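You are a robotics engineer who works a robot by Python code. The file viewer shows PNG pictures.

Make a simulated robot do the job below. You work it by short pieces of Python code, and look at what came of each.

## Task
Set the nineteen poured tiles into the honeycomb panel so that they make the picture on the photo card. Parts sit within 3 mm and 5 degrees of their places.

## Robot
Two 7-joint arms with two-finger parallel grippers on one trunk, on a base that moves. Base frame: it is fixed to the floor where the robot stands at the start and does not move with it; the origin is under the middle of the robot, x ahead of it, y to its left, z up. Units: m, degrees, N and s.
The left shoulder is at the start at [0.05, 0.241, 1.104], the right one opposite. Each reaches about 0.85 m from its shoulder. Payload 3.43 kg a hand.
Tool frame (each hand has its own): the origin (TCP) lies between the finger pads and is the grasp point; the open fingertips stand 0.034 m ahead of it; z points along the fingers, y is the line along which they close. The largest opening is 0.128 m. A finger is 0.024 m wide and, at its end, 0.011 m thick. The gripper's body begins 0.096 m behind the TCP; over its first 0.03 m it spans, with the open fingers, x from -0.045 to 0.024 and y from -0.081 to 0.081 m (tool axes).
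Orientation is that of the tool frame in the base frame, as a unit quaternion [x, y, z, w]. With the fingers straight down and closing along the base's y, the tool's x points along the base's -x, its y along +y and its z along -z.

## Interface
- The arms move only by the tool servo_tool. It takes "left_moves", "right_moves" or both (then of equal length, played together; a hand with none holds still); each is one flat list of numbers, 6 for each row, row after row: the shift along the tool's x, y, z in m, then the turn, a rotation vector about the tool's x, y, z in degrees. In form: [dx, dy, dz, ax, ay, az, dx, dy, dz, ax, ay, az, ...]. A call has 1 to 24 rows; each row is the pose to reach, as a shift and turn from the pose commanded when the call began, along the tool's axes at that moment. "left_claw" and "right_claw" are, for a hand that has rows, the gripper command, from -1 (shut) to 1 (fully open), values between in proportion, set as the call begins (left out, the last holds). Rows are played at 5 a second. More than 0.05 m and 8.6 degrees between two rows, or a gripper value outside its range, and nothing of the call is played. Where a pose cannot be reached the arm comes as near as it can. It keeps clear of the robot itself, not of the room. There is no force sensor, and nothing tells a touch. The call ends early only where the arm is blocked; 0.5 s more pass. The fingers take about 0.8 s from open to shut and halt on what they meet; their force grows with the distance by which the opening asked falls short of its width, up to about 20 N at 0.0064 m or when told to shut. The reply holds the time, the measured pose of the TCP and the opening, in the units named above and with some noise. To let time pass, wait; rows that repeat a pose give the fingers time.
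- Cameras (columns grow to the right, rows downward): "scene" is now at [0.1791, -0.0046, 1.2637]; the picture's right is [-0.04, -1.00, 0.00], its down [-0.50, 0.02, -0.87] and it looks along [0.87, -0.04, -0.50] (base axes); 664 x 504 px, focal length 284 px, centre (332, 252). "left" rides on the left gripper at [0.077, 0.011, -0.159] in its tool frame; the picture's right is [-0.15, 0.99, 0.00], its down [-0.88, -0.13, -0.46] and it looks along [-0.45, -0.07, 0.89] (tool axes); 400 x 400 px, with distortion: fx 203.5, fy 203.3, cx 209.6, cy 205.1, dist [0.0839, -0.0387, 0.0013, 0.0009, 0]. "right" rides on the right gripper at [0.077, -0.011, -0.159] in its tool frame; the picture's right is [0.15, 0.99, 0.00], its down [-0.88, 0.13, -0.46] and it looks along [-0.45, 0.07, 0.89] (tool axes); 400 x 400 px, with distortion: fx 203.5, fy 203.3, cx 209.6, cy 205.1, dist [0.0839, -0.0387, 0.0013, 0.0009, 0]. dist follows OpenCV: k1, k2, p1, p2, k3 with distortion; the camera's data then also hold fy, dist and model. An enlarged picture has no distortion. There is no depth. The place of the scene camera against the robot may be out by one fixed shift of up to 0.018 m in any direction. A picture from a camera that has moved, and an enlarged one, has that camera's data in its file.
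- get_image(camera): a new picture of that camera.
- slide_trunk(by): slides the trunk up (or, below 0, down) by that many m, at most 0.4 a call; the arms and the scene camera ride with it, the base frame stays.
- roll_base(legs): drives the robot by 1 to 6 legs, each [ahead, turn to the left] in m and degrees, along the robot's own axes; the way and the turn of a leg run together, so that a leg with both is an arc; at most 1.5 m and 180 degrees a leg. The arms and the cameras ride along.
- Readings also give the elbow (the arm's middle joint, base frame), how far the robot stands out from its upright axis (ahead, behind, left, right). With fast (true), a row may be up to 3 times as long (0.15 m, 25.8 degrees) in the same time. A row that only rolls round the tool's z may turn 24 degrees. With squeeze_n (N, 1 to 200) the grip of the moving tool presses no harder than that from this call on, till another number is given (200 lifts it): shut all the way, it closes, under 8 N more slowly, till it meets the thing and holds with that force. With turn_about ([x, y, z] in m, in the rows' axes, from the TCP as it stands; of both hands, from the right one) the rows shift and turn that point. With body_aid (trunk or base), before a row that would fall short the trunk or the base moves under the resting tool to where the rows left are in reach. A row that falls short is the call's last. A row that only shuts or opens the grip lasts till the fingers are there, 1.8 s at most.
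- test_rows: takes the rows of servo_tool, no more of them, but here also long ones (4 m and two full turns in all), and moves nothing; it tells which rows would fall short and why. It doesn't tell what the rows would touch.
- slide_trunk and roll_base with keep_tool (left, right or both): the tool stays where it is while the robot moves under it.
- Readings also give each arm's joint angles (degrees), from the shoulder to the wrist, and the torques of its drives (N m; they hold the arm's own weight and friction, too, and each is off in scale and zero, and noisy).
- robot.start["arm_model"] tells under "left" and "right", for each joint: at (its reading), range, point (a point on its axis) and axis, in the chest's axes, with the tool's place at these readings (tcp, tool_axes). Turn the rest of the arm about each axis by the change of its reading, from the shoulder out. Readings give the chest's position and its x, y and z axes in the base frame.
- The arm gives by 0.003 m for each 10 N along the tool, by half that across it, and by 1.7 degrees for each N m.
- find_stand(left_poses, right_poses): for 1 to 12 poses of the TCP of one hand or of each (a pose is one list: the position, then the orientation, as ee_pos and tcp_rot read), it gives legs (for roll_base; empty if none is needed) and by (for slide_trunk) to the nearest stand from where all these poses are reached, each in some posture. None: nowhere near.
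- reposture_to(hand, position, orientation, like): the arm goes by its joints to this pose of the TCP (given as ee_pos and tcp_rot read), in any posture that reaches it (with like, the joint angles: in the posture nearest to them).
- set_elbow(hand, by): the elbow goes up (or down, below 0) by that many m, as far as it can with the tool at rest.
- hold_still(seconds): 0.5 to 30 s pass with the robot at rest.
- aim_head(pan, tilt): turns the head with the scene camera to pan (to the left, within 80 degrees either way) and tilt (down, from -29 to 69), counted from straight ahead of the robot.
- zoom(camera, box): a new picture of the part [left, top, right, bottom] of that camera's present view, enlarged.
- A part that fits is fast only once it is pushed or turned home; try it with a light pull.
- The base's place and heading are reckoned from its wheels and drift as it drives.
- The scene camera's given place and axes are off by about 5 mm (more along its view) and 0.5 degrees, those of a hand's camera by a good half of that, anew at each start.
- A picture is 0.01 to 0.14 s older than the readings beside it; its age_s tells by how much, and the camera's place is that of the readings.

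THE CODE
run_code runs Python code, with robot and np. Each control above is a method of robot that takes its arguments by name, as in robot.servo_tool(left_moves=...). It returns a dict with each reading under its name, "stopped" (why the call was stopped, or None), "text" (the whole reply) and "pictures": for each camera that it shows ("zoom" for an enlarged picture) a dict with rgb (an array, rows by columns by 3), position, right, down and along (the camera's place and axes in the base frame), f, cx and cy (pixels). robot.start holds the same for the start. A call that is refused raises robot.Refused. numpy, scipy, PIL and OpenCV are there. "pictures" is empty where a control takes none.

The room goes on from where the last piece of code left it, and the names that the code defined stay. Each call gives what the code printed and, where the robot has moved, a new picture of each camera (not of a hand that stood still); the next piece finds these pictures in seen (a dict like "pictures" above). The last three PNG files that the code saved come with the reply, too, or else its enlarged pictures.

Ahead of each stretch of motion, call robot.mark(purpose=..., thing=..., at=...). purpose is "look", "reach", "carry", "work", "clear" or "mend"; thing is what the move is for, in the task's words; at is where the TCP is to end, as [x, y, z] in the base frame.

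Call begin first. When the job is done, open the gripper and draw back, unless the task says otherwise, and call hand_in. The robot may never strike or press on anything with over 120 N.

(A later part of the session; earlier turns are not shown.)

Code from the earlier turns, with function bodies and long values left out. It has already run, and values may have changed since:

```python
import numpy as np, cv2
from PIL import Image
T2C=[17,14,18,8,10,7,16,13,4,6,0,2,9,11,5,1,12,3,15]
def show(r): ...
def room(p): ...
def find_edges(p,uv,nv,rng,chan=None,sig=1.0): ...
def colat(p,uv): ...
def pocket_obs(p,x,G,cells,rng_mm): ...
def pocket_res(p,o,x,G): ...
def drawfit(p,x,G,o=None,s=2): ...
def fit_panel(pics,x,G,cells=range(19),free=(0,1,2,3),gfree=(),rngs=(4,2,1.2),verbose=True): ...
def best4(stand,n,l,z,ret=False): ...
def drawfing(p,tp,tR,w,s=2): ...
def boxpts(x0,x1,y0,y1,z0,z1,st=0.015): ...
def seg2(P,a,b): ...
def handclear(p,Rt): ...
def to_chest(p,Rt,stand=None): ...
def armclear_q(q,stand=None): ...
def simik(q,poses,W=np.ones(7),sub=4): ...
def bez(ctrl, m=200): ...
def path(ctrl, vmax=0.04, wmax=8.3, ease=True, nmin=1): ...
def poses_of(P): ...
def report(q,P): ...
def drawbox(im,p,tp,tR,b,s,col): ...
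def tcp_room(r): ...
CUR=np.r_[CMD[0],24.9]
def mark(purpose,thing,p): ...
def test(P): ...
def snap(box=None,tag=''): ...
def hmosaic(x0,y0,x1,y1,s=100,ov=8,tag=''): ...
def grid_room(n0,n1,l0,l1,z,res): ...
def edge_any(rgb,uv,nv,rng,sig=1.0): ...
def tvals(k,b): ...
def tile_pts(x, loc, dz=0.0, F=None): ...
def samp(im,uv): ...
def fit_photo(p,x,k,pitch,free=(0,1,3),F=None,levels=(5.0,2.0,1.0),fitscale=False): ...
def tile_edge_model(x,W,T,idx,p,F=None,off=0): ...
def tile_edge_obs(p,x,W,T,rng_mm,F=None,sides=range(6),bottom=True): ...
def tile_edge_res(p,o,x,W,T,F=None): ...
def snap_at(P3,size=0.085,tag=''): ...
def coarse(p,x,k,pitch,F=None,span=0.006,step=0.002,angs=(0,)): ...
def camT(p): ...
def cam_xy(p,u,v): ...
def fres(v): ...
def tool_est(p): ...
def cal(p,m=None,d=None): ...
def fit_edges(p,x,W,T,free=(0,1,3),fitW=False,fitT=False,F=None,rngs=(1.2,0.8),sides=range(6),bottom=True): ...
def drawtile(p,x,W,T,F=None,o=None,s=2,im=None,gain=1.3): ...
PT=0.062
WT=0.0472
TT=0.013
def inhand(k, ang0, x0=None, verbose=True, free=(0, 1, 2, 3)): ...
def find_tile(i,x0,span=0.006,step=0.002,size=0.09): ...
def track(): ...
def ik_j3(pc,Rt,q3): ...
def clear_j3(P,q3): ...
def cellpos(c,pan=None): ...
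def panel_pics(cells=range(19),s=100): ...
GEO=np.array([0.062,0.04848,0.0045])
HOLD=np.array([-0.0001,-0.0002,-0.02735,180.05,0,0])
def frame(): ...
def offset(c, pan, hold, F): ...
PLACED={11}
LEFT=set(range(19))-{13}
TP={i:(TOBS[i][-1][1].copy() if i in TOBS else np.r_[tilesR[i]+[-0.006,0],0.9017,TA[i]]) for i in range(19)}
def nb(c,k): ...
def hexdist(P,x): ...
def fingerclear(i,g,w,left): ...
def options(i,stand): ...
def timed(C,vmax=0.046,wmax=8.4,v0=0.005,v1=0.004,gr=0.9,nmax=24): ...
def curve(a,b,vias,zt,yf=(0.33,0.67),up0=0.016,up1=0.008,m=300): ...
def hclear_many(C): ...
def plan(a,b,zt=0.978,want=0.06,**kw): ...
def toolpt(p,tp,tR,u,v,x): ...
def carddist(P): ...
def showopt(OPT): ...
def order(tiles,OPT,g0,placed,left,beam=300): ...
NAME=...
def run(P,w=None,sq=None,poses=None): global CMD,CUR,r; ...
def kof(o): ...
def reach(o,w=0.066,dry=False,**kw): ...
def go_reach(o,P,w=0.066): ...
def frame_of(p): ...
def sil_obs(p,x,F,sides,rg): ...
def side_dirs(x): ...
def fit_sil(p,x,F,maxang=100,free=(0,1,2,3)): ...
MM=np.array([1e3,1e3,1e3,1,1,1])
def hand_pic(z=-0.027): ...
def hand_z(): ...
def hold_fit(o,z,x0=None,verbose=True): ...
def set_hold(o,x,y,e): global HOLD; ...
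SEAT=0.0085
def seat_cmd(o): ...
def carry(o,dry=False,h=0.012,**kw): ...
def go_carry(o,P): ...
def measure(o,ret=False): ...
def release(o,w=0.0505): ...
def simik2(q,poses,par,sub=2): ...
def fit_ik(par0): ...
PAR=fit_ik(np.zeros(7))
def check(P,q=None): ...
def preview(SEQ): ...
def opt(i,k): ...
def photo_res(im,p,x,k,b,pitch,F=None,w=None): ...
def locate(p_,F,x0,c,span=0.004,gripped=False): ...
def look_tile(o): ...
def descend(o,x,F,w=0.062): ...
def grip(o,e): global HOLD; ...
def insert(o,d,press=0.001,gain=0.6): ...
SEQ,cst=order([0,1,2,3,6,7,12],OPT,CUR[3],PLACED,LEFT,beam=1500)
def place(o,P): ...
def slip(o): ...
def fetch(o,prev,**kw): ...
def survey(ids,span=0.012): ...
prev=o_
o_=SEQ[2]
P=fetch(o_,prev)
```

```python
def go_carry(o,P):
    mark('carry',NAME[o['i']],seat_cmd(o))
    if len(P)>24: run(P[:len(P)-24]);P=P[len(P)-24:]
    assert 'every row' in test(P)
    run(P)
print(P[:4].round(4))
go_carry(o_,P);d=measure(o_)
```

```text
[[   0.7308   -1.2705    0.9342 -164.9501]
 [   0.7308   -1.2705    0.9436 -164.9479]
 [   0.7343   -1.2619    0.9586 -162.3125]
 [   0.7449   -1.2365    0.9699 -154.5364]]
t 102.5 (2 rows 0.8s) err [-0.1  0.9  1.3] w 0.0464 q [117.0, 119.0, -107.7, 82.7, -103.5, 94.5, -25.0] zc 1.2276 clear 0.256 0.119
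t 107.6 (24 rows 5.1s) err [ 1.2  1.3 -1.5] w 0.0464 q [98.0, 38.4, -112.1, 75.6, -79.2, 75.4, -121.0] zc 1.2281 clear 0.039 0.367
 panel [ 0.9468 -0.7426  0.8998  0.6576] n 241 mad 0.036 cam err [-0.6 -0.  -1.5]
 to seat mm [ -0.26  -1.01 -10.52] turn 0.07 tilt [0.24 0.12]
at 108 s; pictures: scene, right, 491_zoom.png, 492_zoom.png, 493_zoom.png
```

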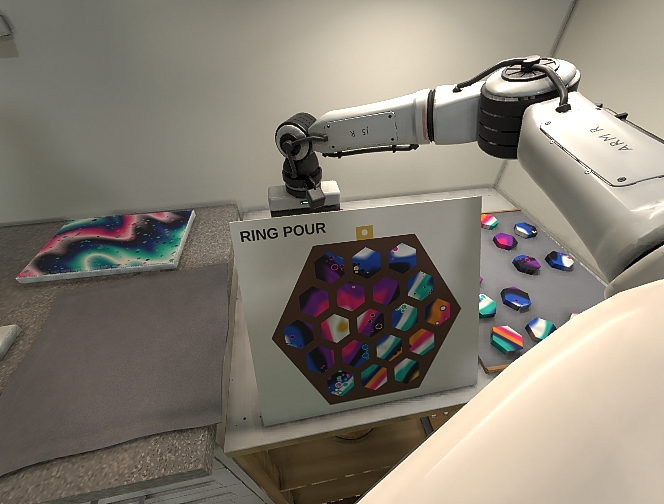

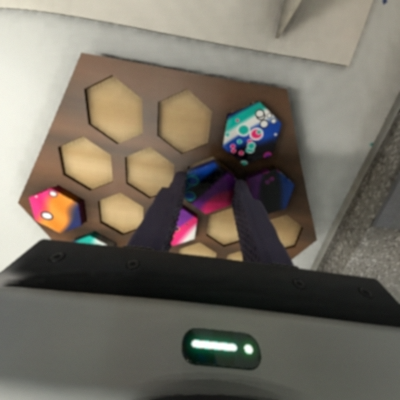

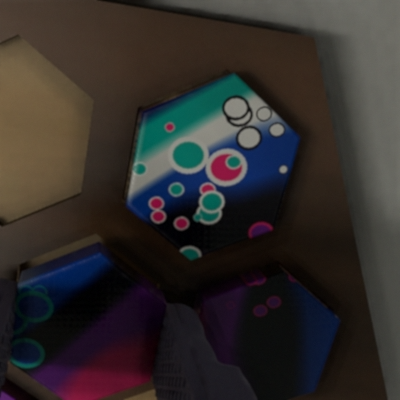

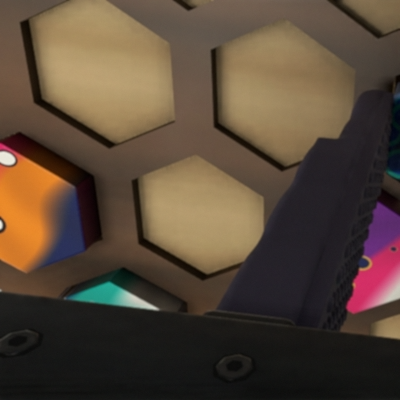

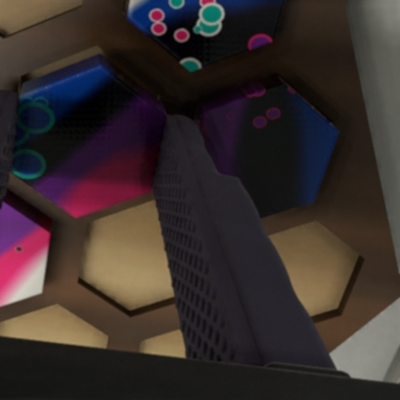

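```python
d=insert(o_,d)
```

```text
t 108.7 (4 rows 1.1s) err [-0.4  1.3 -0.8] w 0.0464 q [96.8, 38.2, -112.3, 75.3, -79.7, 74.3, -121.0] zc 1.2281 clear 0.033 0.368
 panel [ 0.9467 -0.7406  0.8995  0.6729] n 345 mad 0.045 cam err [-0.7  2.1 -0.4]
 to seat mm [-0.13 -0.55 -0.41] turn 0.07 tilt [ 0.28 -0.02]
 far edges vs hold [0.11 0.05] 25
at 109 s; pictures: scene, right, seat.png
```

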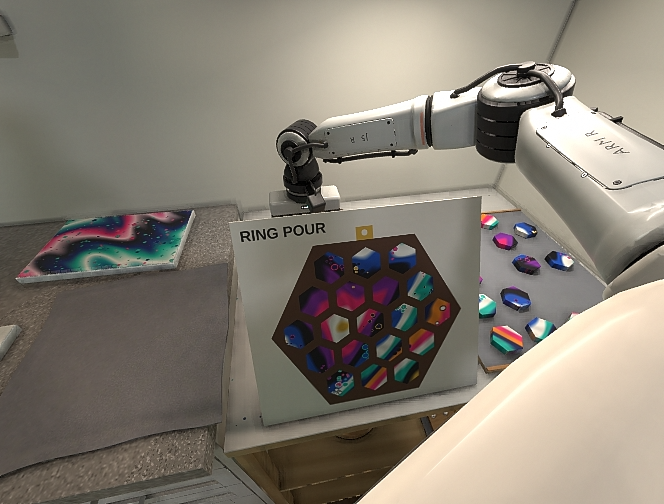

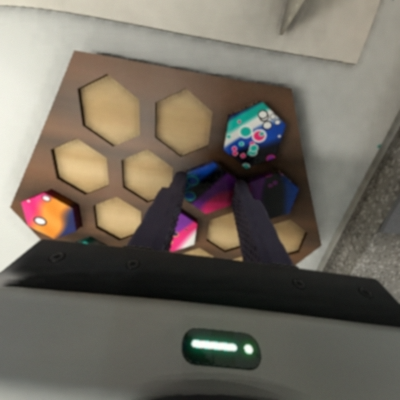

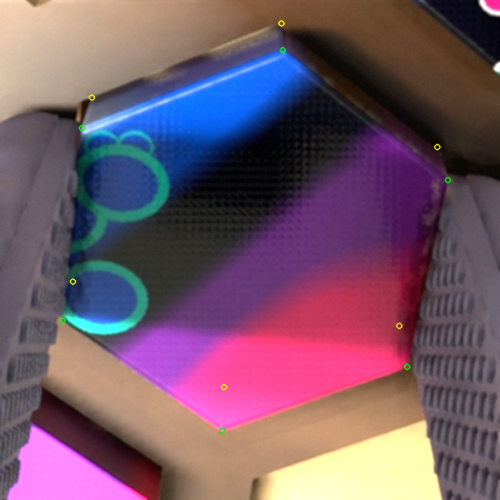

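```python
release(o_)
prev=o_;o_=SEQ[3];P=fetch(o_,prev)
```

```text
t 110.3 (1 rows 1.6s) err [-0.4  0.5 -0.1] w 0.0509 q [96.8, 38.3, -112.3, 75.6, -79.9, 74.2, -121.2] zc 1.228 clear 0.033 0.368
 far edges vs hold [-0.08  0.03] 12
rows 21 hand min 0.035 arm-card min 0.036 end 0.261 elbow-wall 0.095 jm [58. 13. 34. 43. 61. 15. 47.] q end [ 110.  134. -100.   97. -103.   96. -125.] every row is in reach
t 114.9 (21 rows 4.6s) err [ 0.4  0.9 -1.2] w 0.0509 q [104.4, 133.9, -99.6, 96.7, -99.7, 92.2, -124.2] zc 1.2293 clear 0.261 0.126
  photo [   1.65    1.3   -44.95 -239.6 ] q 0.998 edges [   1.65    1.48  -44.95 -240.05] n 99 mad 0.06 
t 116.2 (5 rows 1.3s) err [-0.2 -0.7 -0. ] w 0.0621 q [104.8, 133.5, -102.5, 95.4, -100.2, 89.5, -124.7] zc 1.2293 clear 0.261 0.126
  photo [  -1.36    0.62  -28.62 -239.61] q 0.999 edges [  -1.36    0.78  -28.62 -240.07] n 104 mad 0.10 
t 117.4 (1 rows 1.2s) err [-0.1 -0.7 -0. ] w 0.0466 q [104.8, 133.5, -102.5, 95.3, -100.2, 89.4, -124.7] zc 1.2293 clear 0.261 0.126
  photo [  -1.1    -0.87  -28.62 -239.02] q 0.998 edges [  -1.42   -0.09  -28.62 -240.23] n 78 mad 0.08 DISAGREE
 HOLD [  -1.36   -0.2   -28.62 -239.9 ]
rows 22 hand min 0.034 arm-card min 0.025 end 0.025 elbow-wall 0.092 jm [64. 14. 40. 42. 64. 19. 48.] q end [  93.   26. -106.   51.  -79.   80.  -13.] every row is in reach
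at 117 s; pictures: scene, right, hold.png
```

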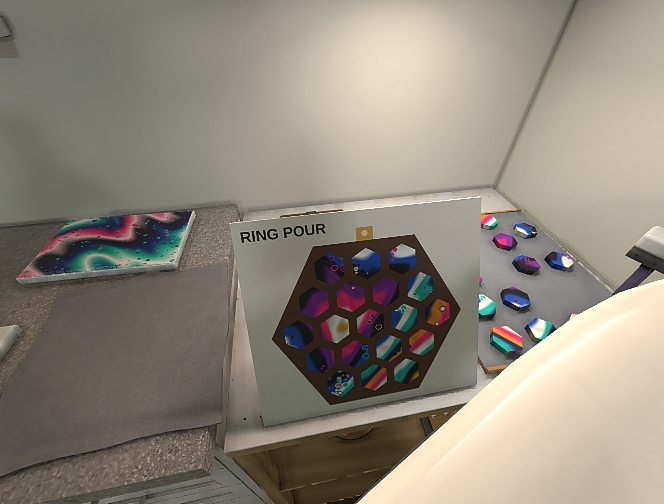

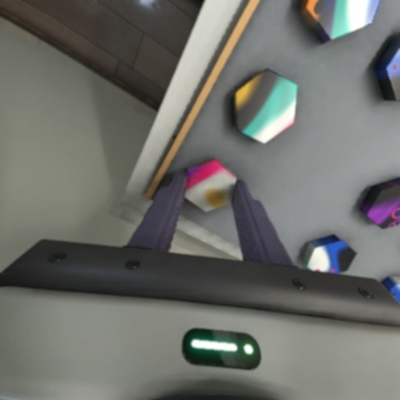

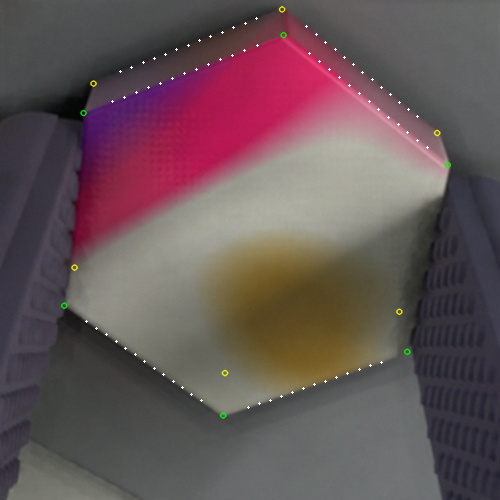

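```python
PAR=fit_ik(PAR);check(P)
go_carry(o_,P);d=measure(o_);slip(o_)
```

```text
[-0.035 -0.361  0.35   0.046 -0.516  2.151  0.568] [-0.1 -0.6 -1.1  0.7 -1.   1.3 -0.8  0.6 -0.4  0.4  0.1 -0.3  0.8 -1.2  0.2 -0.5 -1.   0.4  0.6 -0.1 -0.   0.2 -0.2  0.5  0.6  0.3 -0.8  0.1]
rows 22 hand min 0.034 arm-card min 0.033 end 0.033 elbow-wall 0.093 jm [52. 14. 25. 42. 64. 18. 48.] q end [  95.   26. -111.   51.  -74.   78.  -13.] every row is in reach
t 122.1 (22 rows 4.7s) err [-0.5  0.1 -1. ] w 0.0465 q [91.7, 27.6, -104.8, 52.4, -79.9, 79.9, -11.9] zc 1.2302 clear 0.022 0.427
 panel [ 0.9469 -0.7396  0.8999  0.5331] n 232 mad 0.042 cam err [-1.  -0.2 -1.6]
 to seat mm [  0.5    2.14 -10.25] turn -0.11 tilt [0.31 0.02]
 far edges vs hold [0.2  0.18] 26
at 122 s; pictures: scene, right, 534_zoom.png, 535_zoom.png, 538_zoom.png
```

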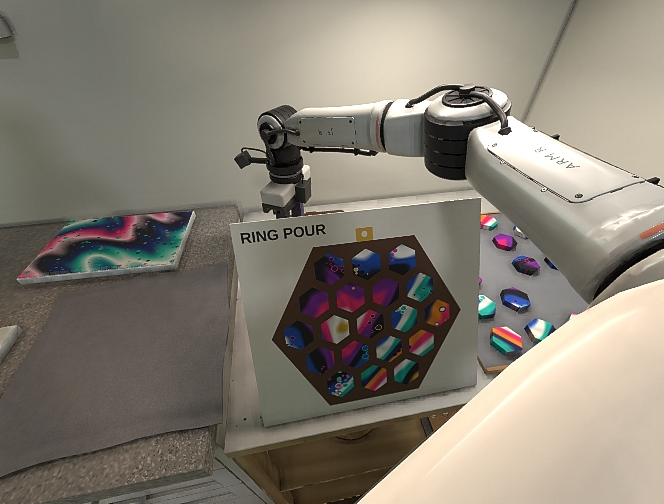

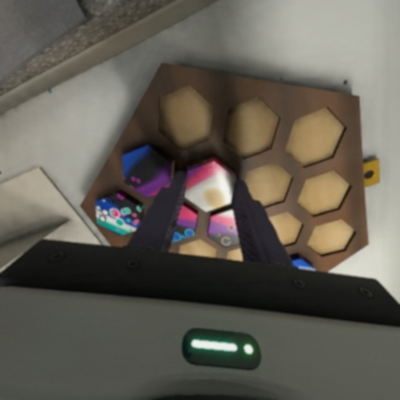

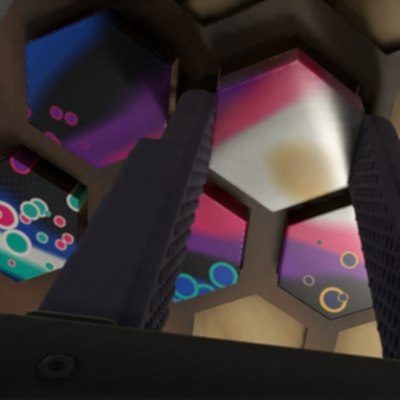

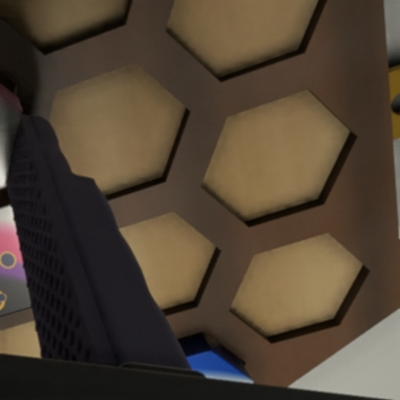

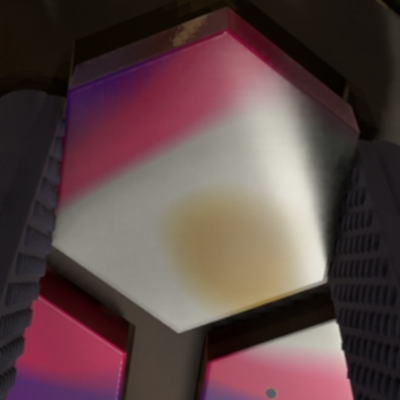

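```python
PAR=np.array([-0.047,0.322,-0.204,-0.074,0.013,-0.019,0.112])
r=robot.set_elbow(hand='right',by=0.03);show(r);print(armclear_q(r['right_joint angles']))
d=measure(o_);slip(o_)
```

```text
t 123.1 stopped None stand [ 0.276 -0.7   24.8  ] chest z 1.2298
 R tcp [ 0.9452 -0.6815  0.9485] rot [-119.2   -0.1   -0.2] w 0.0465
 q [99.2, 24.8, -123.1, 52.9, -64.5, 72.7, -14.0] elbow [ 0.7341 -0.8781  1.2626]
(np.float64(0.04885696775328012), np.float64(0.4384090183409031))
 panel [ 0.9454 -0.739   0.8993  0.5505] n 236 mad 0.036 cam err [-3.6  0.4 -2.1]
 to seat mm [  1.41   2.   -10.46] turn -0.17 tilt [ 0.22 -0.04]
 far edges vs hold [0.2  0.18] 26
at 123 s; pictures: scene, 544_zoom.png, 545_zoom.png, 548_zoom.png
```

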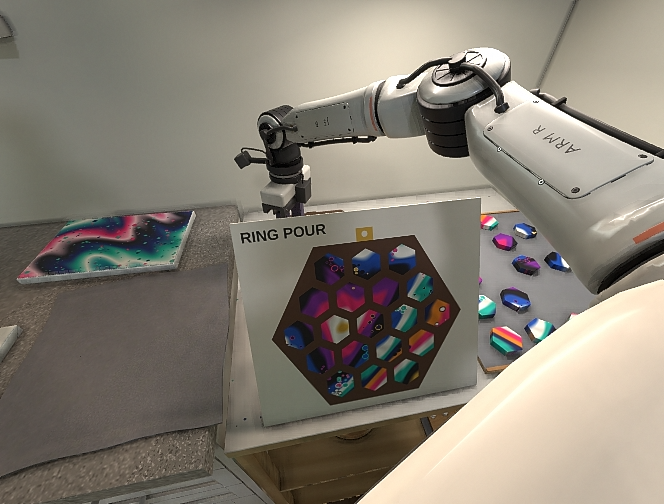

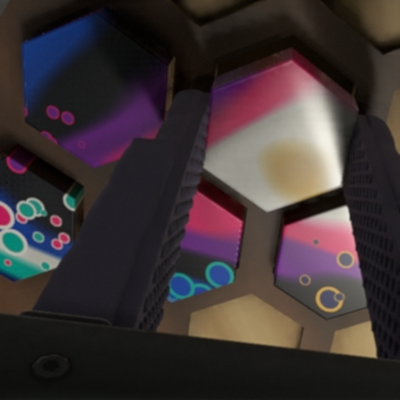

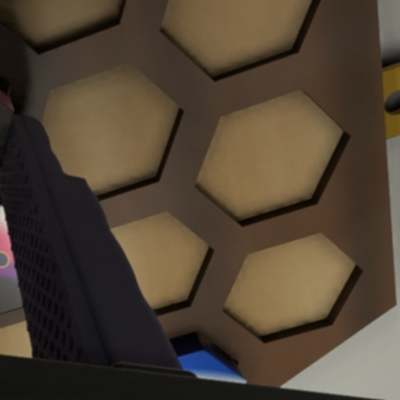

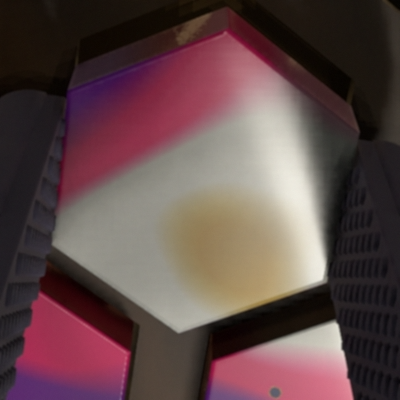

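```python
def check_placed(xa,cells,quiet=False):
    out={}
    for c in cells:
        x0=np.r_[cellpos(c,xa)+[0,0,SEAT],xa[3]];p_=cal(snap_at(x0[:3],size=0.075))
        x,_,q=fit_photo(p_,x0,c,PT,free=(0,1),levels=(5.0,2.0));x,_,q=fit_photo(p_,x,c,PT,levels=(2.0,1.0))
        e,_,_,ob,m=fit_edges(p_,x0,WT,TT,rngs=(1.6,0.8,0.5),bottom=False);out[c]=(x,e,p_)
        if not quiet: print(' cell',c,'photo',((x-x0)*MM[:4]).round(2),'q %.3f'%q,'edges',((e-x0)*MM[:4]).round(2),len(ob['e']),'mad %.2f'%m)
    return out
d,xa,F,pics,obs=measure(o_,ret=True)
_=check_placed(xa,[12,16,9])
Image.fromarray(drawfit(cal(snap([70,40,390,280])),xa,GEO,s=3)).save('a.png')
```

```text
panel [ 0.9454 -0.739   0.8993  0.5496] n 234 mad 0.034 cam err [-3.6  0.4 -2.1]
 to seat mm [  1.41   2.   -10.46] turn -0.17 tilt [ 0.22 -0.04]
 cell 12 photo [-1.01  0.8   0.    0.82] q 0.991 edges [-0.99  0.27  0.   -0.04] 52 mad 0.09
 cell 16 photo [-0.96 -0.46  0.   -0.34] q 0.993 edges [-1.08 -0.51  0.   -0.34] 68 mad 0.10
 cell 9 photo [-0.02 -0.6   0.   -0.71] q 0.911 edges [-0.25 -0.48  0.   -0.3 ] 38 mad 0.02
at 123 s; pictures: a.png
```

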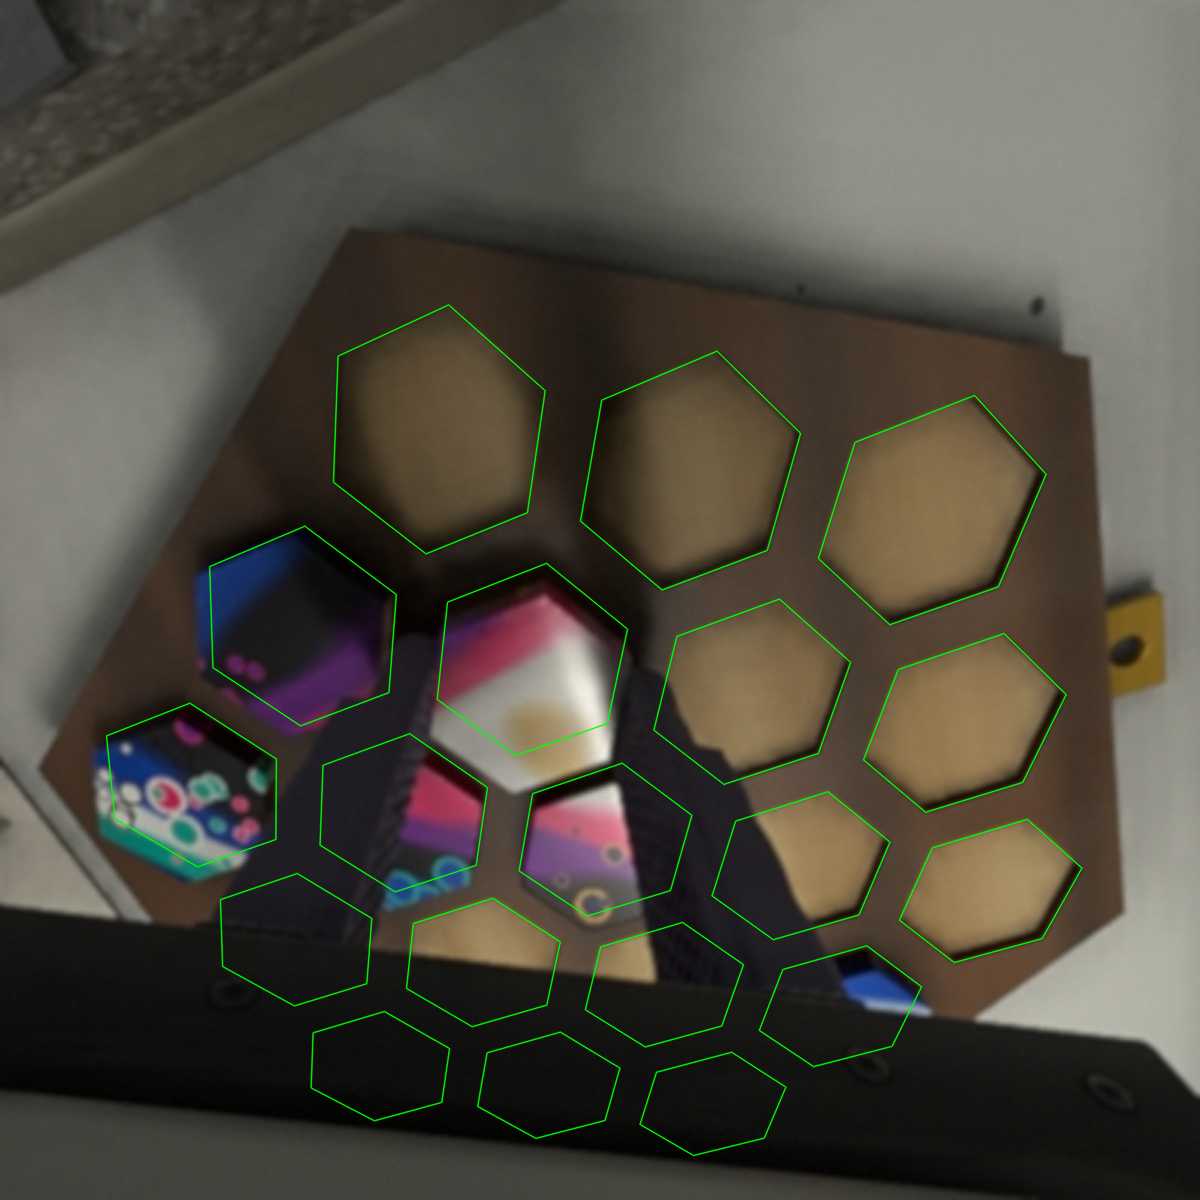

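```python
d[0]=0.001
d=insert(o_,d,gain=0.95)
```

```text
t 124.2 (4 rows 1.1s) err [-0.5  0.8  3.3] w 0.0466 q [97.9, 24.0, -122.8, 51.3, -64.7, 72.3, -14.5] zc 1.2302 clear 0.043 0.443
 panel [ 0.9472 -0.7385  0.9002  0.4914] n 220 mad 0.038 cam err [-1.4  1.4  3.2]
 to seat mm [ 0.06 -0.49 -3.29] turn -0.19 tilt [ 0.09 -0.26]
 far edges vs hold [0.22 0.1 ] 26
at 124 s; pictures: scene, right, seat.png
```

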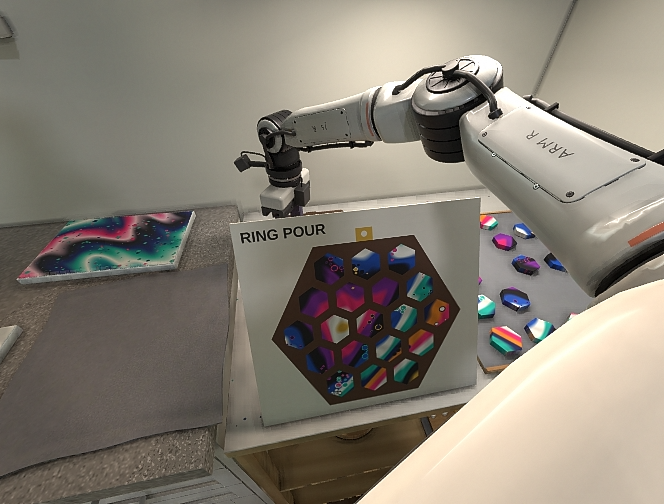

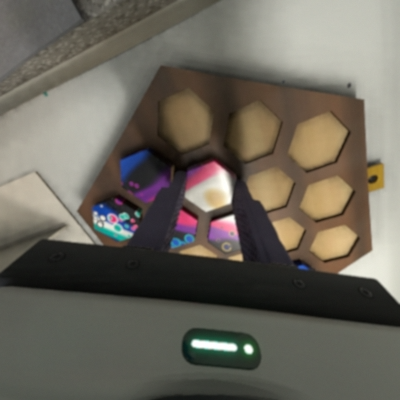

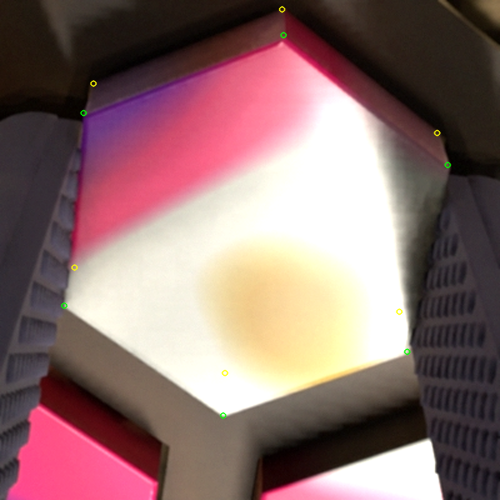

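```python
a=CUR+[-0.0003,-0.0009,0,0]
mark('mend',NAME[o_['i']],a)
run(np.array([CUR+[0,0,0.003,0],a+[0,0,0.003,0],a+[0,0,0.001,0],a+[0,0,-0.0012,0]]))
d=measure(o_);p_,F=slip(o_)
Image.fromarray(drawtile(p_,HOLD,WT,TT,F,gain=1.5,s=1.5)).save('seat.png')
```

```text
t 125.3 (4 rows 1.1s) err [-0.3  1.3  1.2] w 0.0465 q [97.6, 23.9, -122.8, 51.1, -64.8, 72.2, -14.5] zc 1.2302 clear 0.042 0.444
 panel [ 0.9452 -0.7401  0.9002  0.4667] n 218 mad 0.036 cam err [-2.6  0.4  1.2]
 to seat mm [-0.29 -0.09 -0.08] turn -0.14 tilt [ 0.2  -0.04]
 far edges vs hold [0.35 0.08] 26
at 125 s; pictures: scene, right, seat.png
```

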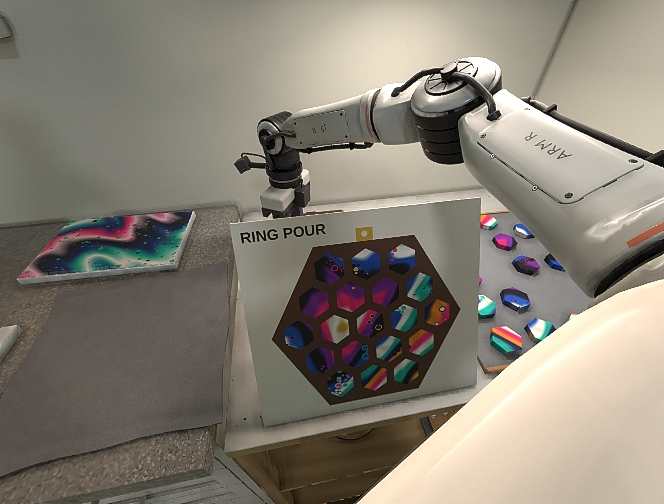

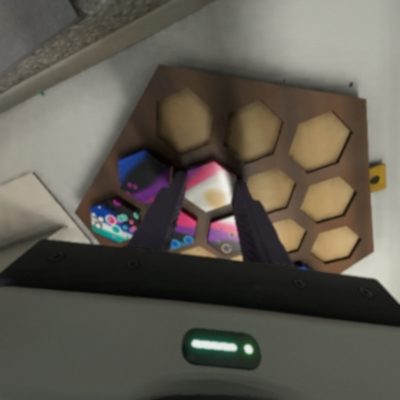

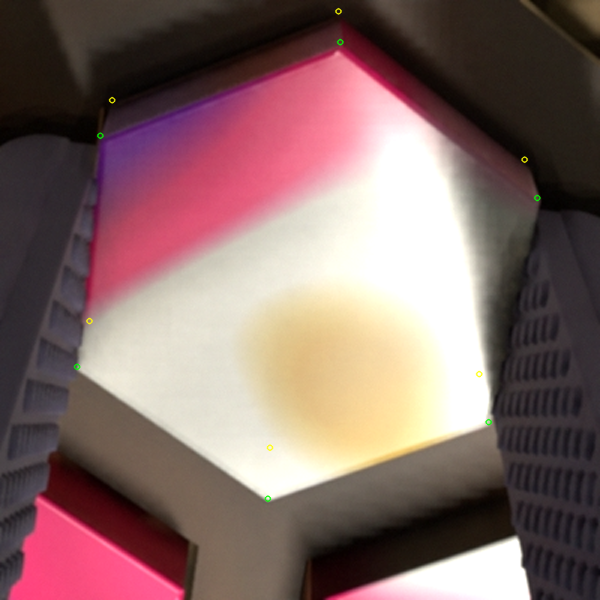

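```python
p_,F=release(o_)
e,_,_,ob,m=fit_edges(p_,HOLD,WT,TT,free=(0,1,2,3,4),F=F,rngs=(1.2,0.6),bottom=False);print((e*MM).round(2),len(ob['e']),m)
Image.fromarray(drawtile(p_,HOLD,WT,TT,F,gain=1.5,s=1.5)).save('seat.png')
prev=o_;o_=SEQ[4];P=fetch(o_,prev)
```

```text
t 126.4 (1 rows 1.1s) err [ 0.4  0.3 -0.5] w 0.0502 q [97.5, 24.0, -122.9, 51.3, -64.9, 72.0, -14.3] zc 1.2298 clear 0.041 0.443
 far edges vs hold [ 1.05 -0.09] 26
[  -0.74   -0.82  -27.91 -239.4     2.4     0.  ] 72 0.04356183720983724
rows 19 hand min 0.060 arm-card min 0.044 end 0.142 elbow-wall 0.102 jm [ 44.  11.  20.  16.  58.   7. 139.] q end [ 121.  136. -111.  127. -106.  105.  -33.] every row is in reach
t 130.5 (19 rows 4.1s) err [-1.1  0.5  0. ] w 0.0502 q [102.7, 132.7, -104.7, 127.7, -99.9, 91.3, -30.2] zc 1.2295 clear 0.145 0.124
  photo [  -0.24    5.62  -45.45 -240.1 ] q 0.999 edges [  -0.26    5.51  -45.45 -240.05] n 100 mad 0.09 
t 131.8 (5 rows 1.3s) err [-1.5  1.2  0.1] w 0.0626 q [102.3, 131.7, -108.3, 125.8, -101.8, 87.8, -30.5] zc 1.2295 clear 0.143 0.123
  photo [   0.62   -0.32  -27.17 -240.14] q 1.000 edges [   0.55   -0.33  -27.17 -239.95] n 103 mad 0.06 
t 133.3 (1 rows 1.5s) err [-1.5  1.2 -0. ] w 0.0465 q [102.4, 131.7, -108.3, 125.8, -101.8, 87.8, -30.5] zc 1.2295 clear 0.143 0.123
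  photo [   0.66   -0.08  -27.17 -240.17] q 1.000 edges [   0.6    -0.14  -27.17 -239.94] n 77 mad 0.07 
 HOLD [   0.6    -0.14  -27.17 -239.9 ]
rows 17 hand min 0.060 arm-card min 0.029 end 0.029 elbow-wall 0.093 jm [ 64.  16.  40.  18.  63.  19. 142.] q end [  96.   49. -107.   81.  -84.   78.   -5.] every row is in reach
at 133 s; pictures: scene, right, seat.png, hold.png
```

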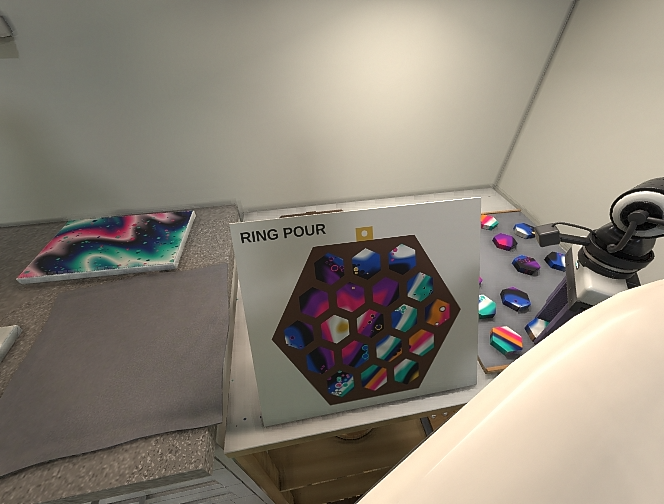

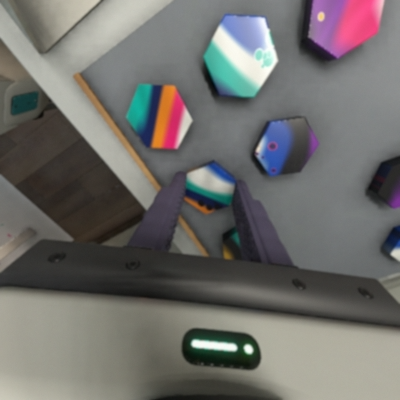

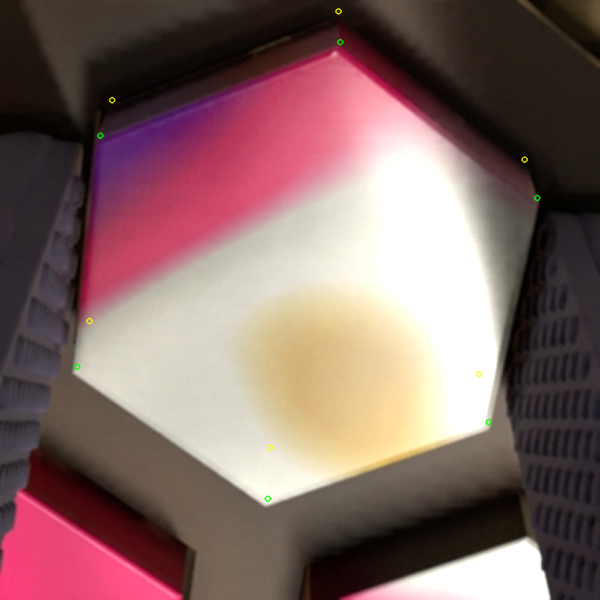

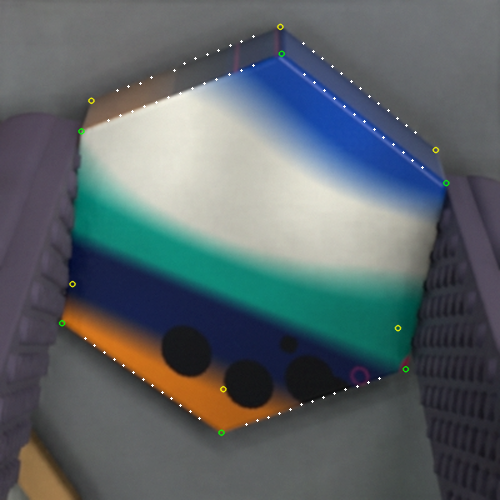

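```python
survey([0,4,5,8])
go_carry(o_,P);d=measure(o_);slip(o_)
if np.abs(d[:2]).max()<0.0015 and armclear_q(r['right_joint angles'])[0]>0.02: d=insert(o_,d,gain=0.7)
```

```text
0 [ 0.6428 -1.0328  0.9017 87.6929] moved [ 4.8 -1.3  0.   0.7] q 1.000 n 51 mad 0.02
4 [  0.7174  -1.0315   0.9017 -33.3608] moved [-0.6 -1.4  0.   0.1] q 0.999 n 52 mad 0.04
5 [ 0.7242 -1.1087  0.9017 37.3564] moved [ 1.1 -0.6  0.  -0.3] q 0.999 n 91 mad 0.04
8 [   0.7902   -1.0428    0.9017 -178.5021] moved [ 1.3  0.2  0.  -1.1] q 0.996 n 68 mad 0.15
t 137.0 (17 rows 3.7s) err [-1.3 -1.  -1.3] w 0.0465 q [95.1, 49.4, -106.0, 82.0, -84.9, 78.7, -3.9] zc 1.2264 clear 0.026 0.311
 panel [ 0.9463 -0.7384  0.8993  0.6299] n 259 mad 0.039 cam err [-1.4  0.8 -2.4]
 to seat mm [ -0.09   2.44 -10.15] turn -0.05 tilt [0.19 0.15]
 far edges vs hold [0.08 0.04] 21
at 137 s; pictures: scene, right, 618_zoom.png, 619_zoom.png, 622_zoom.png
```

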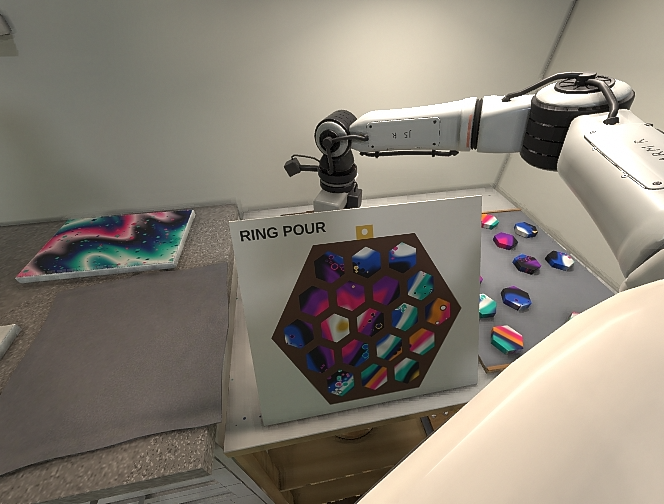

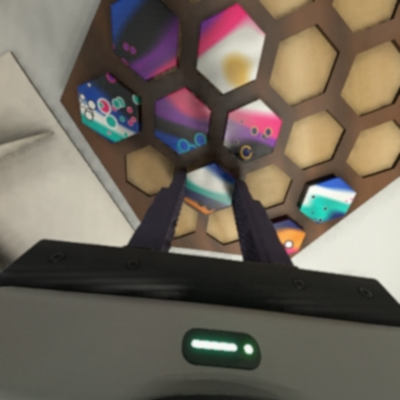

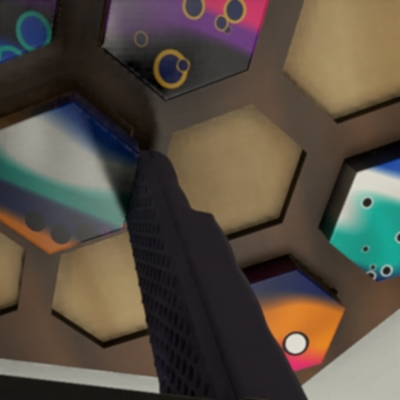

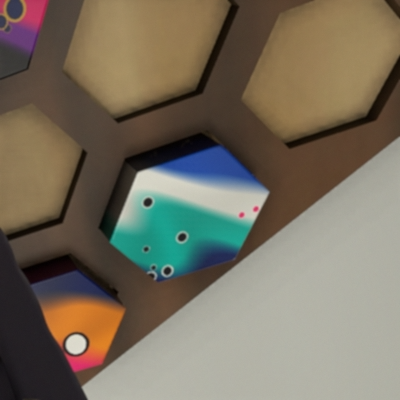

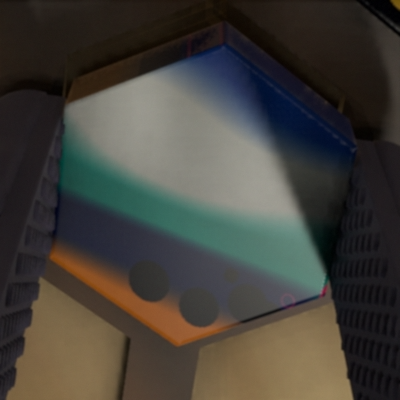

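```python
PAN=np.array([0.9463,-0.739,0.8998,0.55])
d[1]=0.0022
def insert(o,d,press=0.001,gain=0.7):
    dxy=d[:2]-(1-gain)*np.clip(d[:2],-0.001,0.001)
    a=CUR+[dxy[0],dxy[1],0,d[3]];n=max(2,int(np.ceil((-d[2]+press)/0.0032)))
    fr=np.arange(1,n+1)/n
    if np.linalg.norm(dxy)>0.001: fr=np.r_[0.12,fr]
    P=np.array([a+[0,0,(d[2]-press)*f,0] for f in fr])
    mark('carry',NAME[o['i']],P[-1]);run(P);d=measure(o);p_,F=slip(o)
    Image.fromarray(drawtile(p_,HOLD,WT,TT,F,gain=1.8,s=1.25)).save('seat.png');return d
d=insert(o_,d,gain=1)
```

```text
t 138.3 (5 rows 1.3s) err [-0.  -0.4  0.3] w 0.0465 q [94.0, 48.8, -106.1, 81.4, -85.3, 77.6, -3.8] zc 1.2264 clear 0.021 0.314
 panel [ 0.9458 -0.7385  0.8995  0.5097] n 376 mad 0.040 cam err [-1.6  1.2 -0.7]
 to seat mm [-0.37 -0.15 -0.45] turn -0.07 tilt [0.15 0.14]
 far edges vs hold [0.09 0.05] 20
at 138 s; pictures: scene, right, seat.png
```

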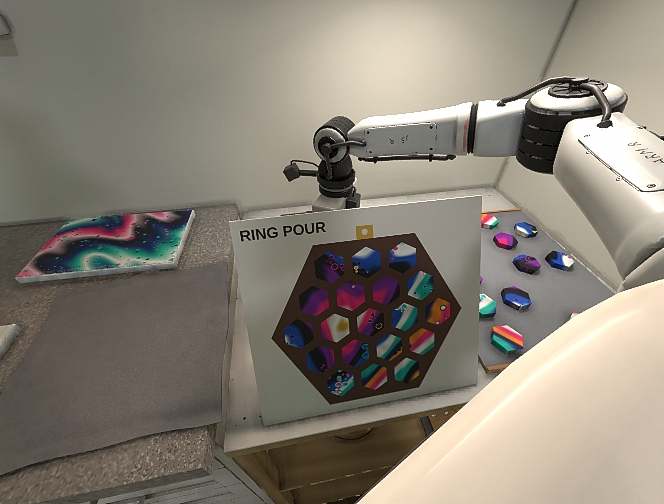

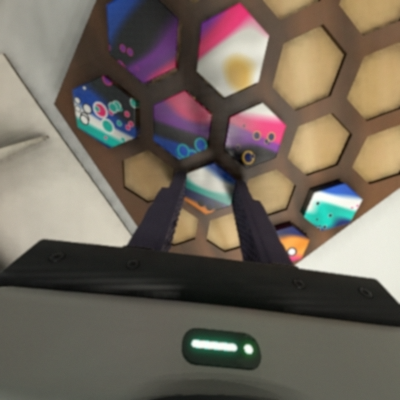

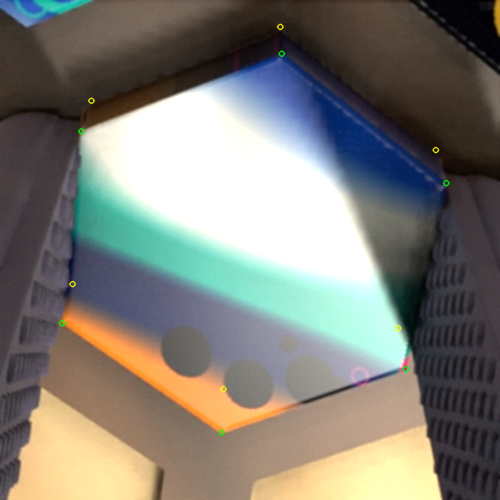

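```python
release(o_,w=0.050)
prev=o_;o_=SEQ[5];P=reach(o_,dry=True);print(np.c_[P,hclear_many(P)].round(3))
```

```text
t 139.3 (1 rows 1.0s) err [-1.4 -0.3  0.2] w 0.0534 q [94.0, 48.9, -106.1, 81.7, -85.4, 77.6, -3.6] zc 1.2264 clear 0.021 0.313
 far edges vs hold [-0.54  0.04] 20
rows 19 hand min 0.042 arm-card min 0.024 end 0.085 elbow-wall 0.092 jm [ 65.  20.  39.   7.  64.  18. 106.] q end [ 103.  124. -108.  137. -100.   91.  -49.] every row is in reach
[[   0.895   -0.771    0.941 -119.453    0.112]
 [   0.895   -0.771    0.95  -119.453    0.107]
 [   0.893   -0.78     0.963 -118.668    0.1  ]
 [   0.887   -0.812    0.971 -116.106    0.091]
 [   0.878   -0.856    0.976 -112.635    0.081]
 [   0.87    -0.9      0.978 -109.15     0.072]
 [   0.861   -0.943    0.978 -105.662    0.065]
 [   0.851   -0.986    0.978 -102.213    0.065]
 [   0.837   -1.029    0.978  -98.876    0.07 ]
 [   0.816   -1.068    0.978  -95.789    0.068]
 [   0.786   -1.1      0.978  -93.332    0.06 ]
 [   0.745   -1.115    0.978  -92.31     0.067]
 [   0.7     -1.114    0.978  -92.307    0.068]
 [   0.66    -1.097    0.978  -92.307    0.066]
 [   0.647   -1.06     0.977  -92.307    0.055]
 [   0.644   -1.039    0.969  -92.307    0.052]
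 [   0.643   -1.033    0.959  -92.307    0.047]
 [   0.643   -1.033    0.952  -92.307    0.044]
 [   0.643   -1.033    0.948  -92.307    0.042]]
at 139 s; pictures: scene, right, 642_zoom.png
```

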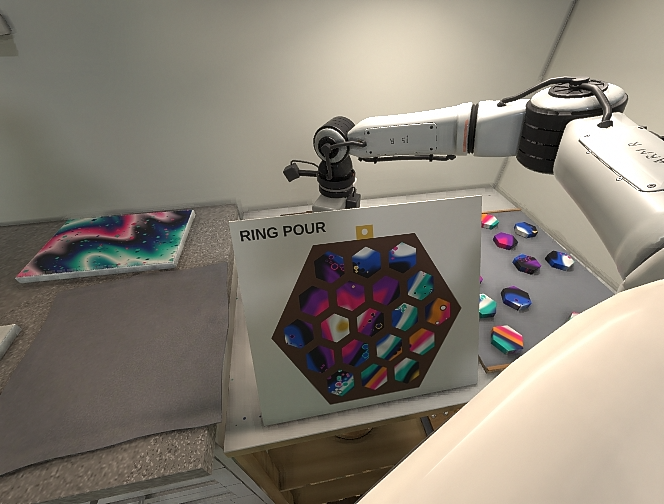

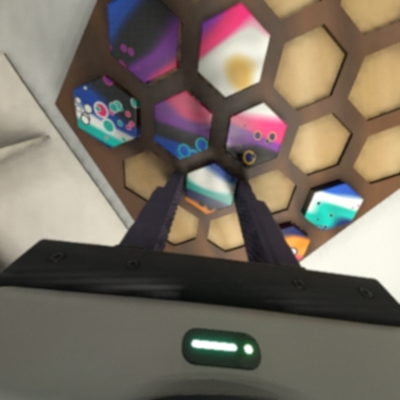

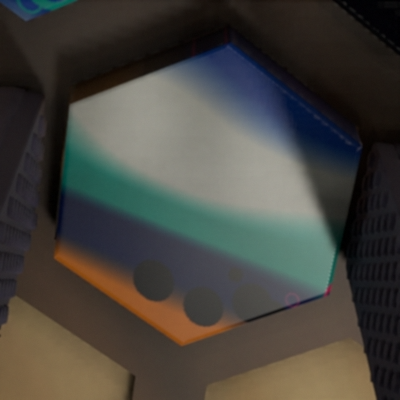

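```python
def release(o,w=0.0513):
    mark('clear',NAME[o['i']],CUR);run([CUR],w=w)
    PLACED.add(T2C[o['i']]);LEFT.discard(o['i'])
    return slip(o)
go_reach(o_,P,w=0.062)
e,F,p_,ob=look_tile(o_)
e=descend(o_,e,F);grip(o_,e)
P=carry(o_,dry=True);print(np.c_[P,hclear_many(P),[armclear_q(q)[0] for q in simik2(r['right_joint angles'],poses_of(P),PAR)]].round(3))
```

```text
t 143.5 (19 rows 4.2s) err [1.7 0.4 0.2] w 0.0624 q [102.3, 124.9, -107.7, 137.1, -100.4, 90.1, -49.6] zc 1.2287 clear 0.088 0.116
  photo [   1.18   -1.67  -46.51 -180.  ] q 1.000 edges [   0.77   -1.06  -46.51 -180.1 ] n 104 mad 0.12 DISAGREE
t 144.7 (5 rows 1.2s) err [-0.4  2.1  0.4] w 0.0624 q [100.9, 124.9, -111.2, 136.7, -103.2, 86.3, -49.5] zc 1.2287 clear 0.086 0.116
  photo [   0.61    0.34  -26.85 -180.04] q 0.999 edges [   0.16    0.93  -26.85 -180.16] n 98 mad 0.04 DISAGREE
t 146.0 (1 rows 1.3s) err [-0.5  2.2  0.3] w 0.0466 q [100.9, 124.9, -111.3, 136.7, -103.2, 86.2, -49.5] zc 1.2287 clear 0.086 0.116
  photo [   0.9    -0.82  -26.85 -179.81] q 0.999 edges [   0.28   -0.12  -26.85 -179.96] n 76 mad 0.02 DISAGREE
 HOLD [   0.28   -0.2   -26.85 -179.9 ]
rows 21 hand min 0.036 arm-card min 0.028 end 0.028 elbow-wall 0.093 jm [ 63.  18.  36.   7.  62.  17. 104.] q end [  98.   48. -109.   93.  -85.   76.   68.] every row is in reach
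[[   0.642   -1.034    0.933  -92.409    0.036    0.083]
 [   0.642   -1.034    0.942  -92.409    0.04     0.085]
 [   0.642   -1.037    0.959  -93.172    0.047    0.091]
 [   0.646   -1.062    0.978  -98.664    0.048    0.114]
 [   0.652   -1.099    0.982 -106.749    0.066    0.142]
 [   0.672   -1.116    0.982 -114.834    0.073    0.149]
 [   0.709   -1.107    0.982 -122.798    0.061    0.132]
 [   0.747   -1.086    0.982 -128.965    0.071    0.112]
 [   0.784   -1.061    0.982 -133.905    0.06     0.098]
 [   0.819   -1.033    0.982 -138.339    0.062    0.091]
 [   0.851   -1.003    0.982 -143.118    0.066    0.083]
 [   0.878   -0.968    0.982 -148.432    0.093    0.075]
 [   0.896   -0.928    0.982 -154.331    0.115    0.065]
 [   0.9     -0.884    0.982 -160.514    0.122    0.055]
 [   0.888   -0.842    0.982 -166.227    0.111    0.049]
 [   0.869   -0.802    0.981 -171.513    0.094    0.045]
 [   0.852   -0.766    0.976 -176.222    0.079    0.043]
 [   0.843   -0.747    0.968 -178.764    0.067    0.04 ]
 [   0.84    -0.741    0.958 -179.549    0.061    0.034]
 [   0.84    -0.741    0.951 -179.55     0.059    0.03 ]
 [   0.84    -0.741    0.947 -179.55     0.059    0.028]]
at 146 s; pictures: scene, right, hold.png
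```

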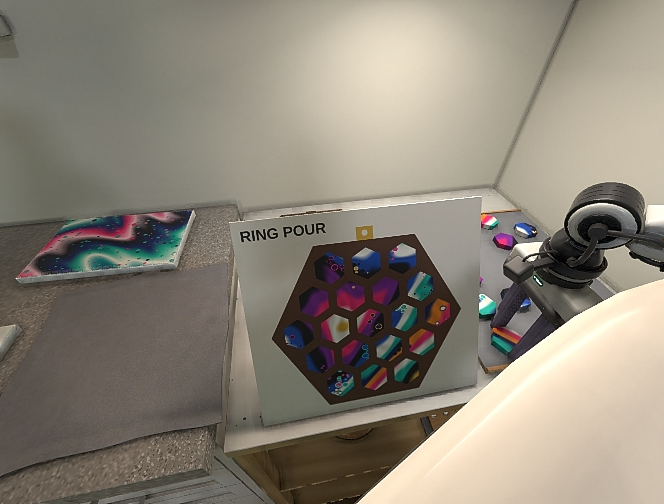

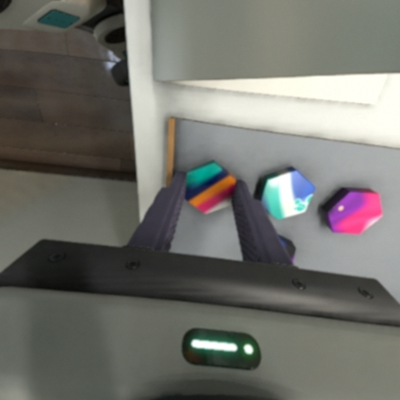

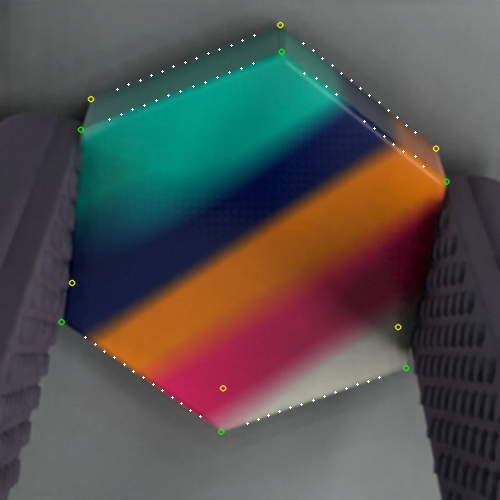

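```python
go_carry(o_,P);d=measure(o_);slip(o_)
if np.abs(d[:2]).max()<0.0018 and armclear_q(r['right_joint angles'])[0]>0.02: d=insert(o_,d,gain=0.7)
```

```text
t 150.5 (21 rows 4.5s) err [-0.1  1.2 -0.3] w 0.0466 q [96.9, 49.0, -107.5, 93.8, -85.9, 77.6, 67.8] zc 1.2267 clear 0.025 0.312
 panel [ 0.9478 -0.739   0.9002  0.5626] n 145 mad 0.049 cam err [0.6 2.2 0.2]
 to seat mm [ -0.09  -1.73 -11.84] turn -0.41 tilt [ 0.36 -0.02]
 far edges vs hold [0.01 0.07] 26
t 152.0 (6 rows 1.5s) err [0.3 0.6 2.5] w 0.0466 q [95.7, 49.1, -107.8, 93.7, -86.9, 76.4, 68.3] zc 1.2268 clear 0.019 0.312
 panel [ 0.9458 -0.7405  0.8989  0.5616] n 120 mad 0.052 cam err [-1.6 -0.3  1.3]
 to seat mm [ 0.07  0.65 -1.34] turn 0.13 tilt [0.31 0.03]
 far edges vs hold [0.04 0.05] 26
at 152 s; pictures: scene, right, seat.png
```

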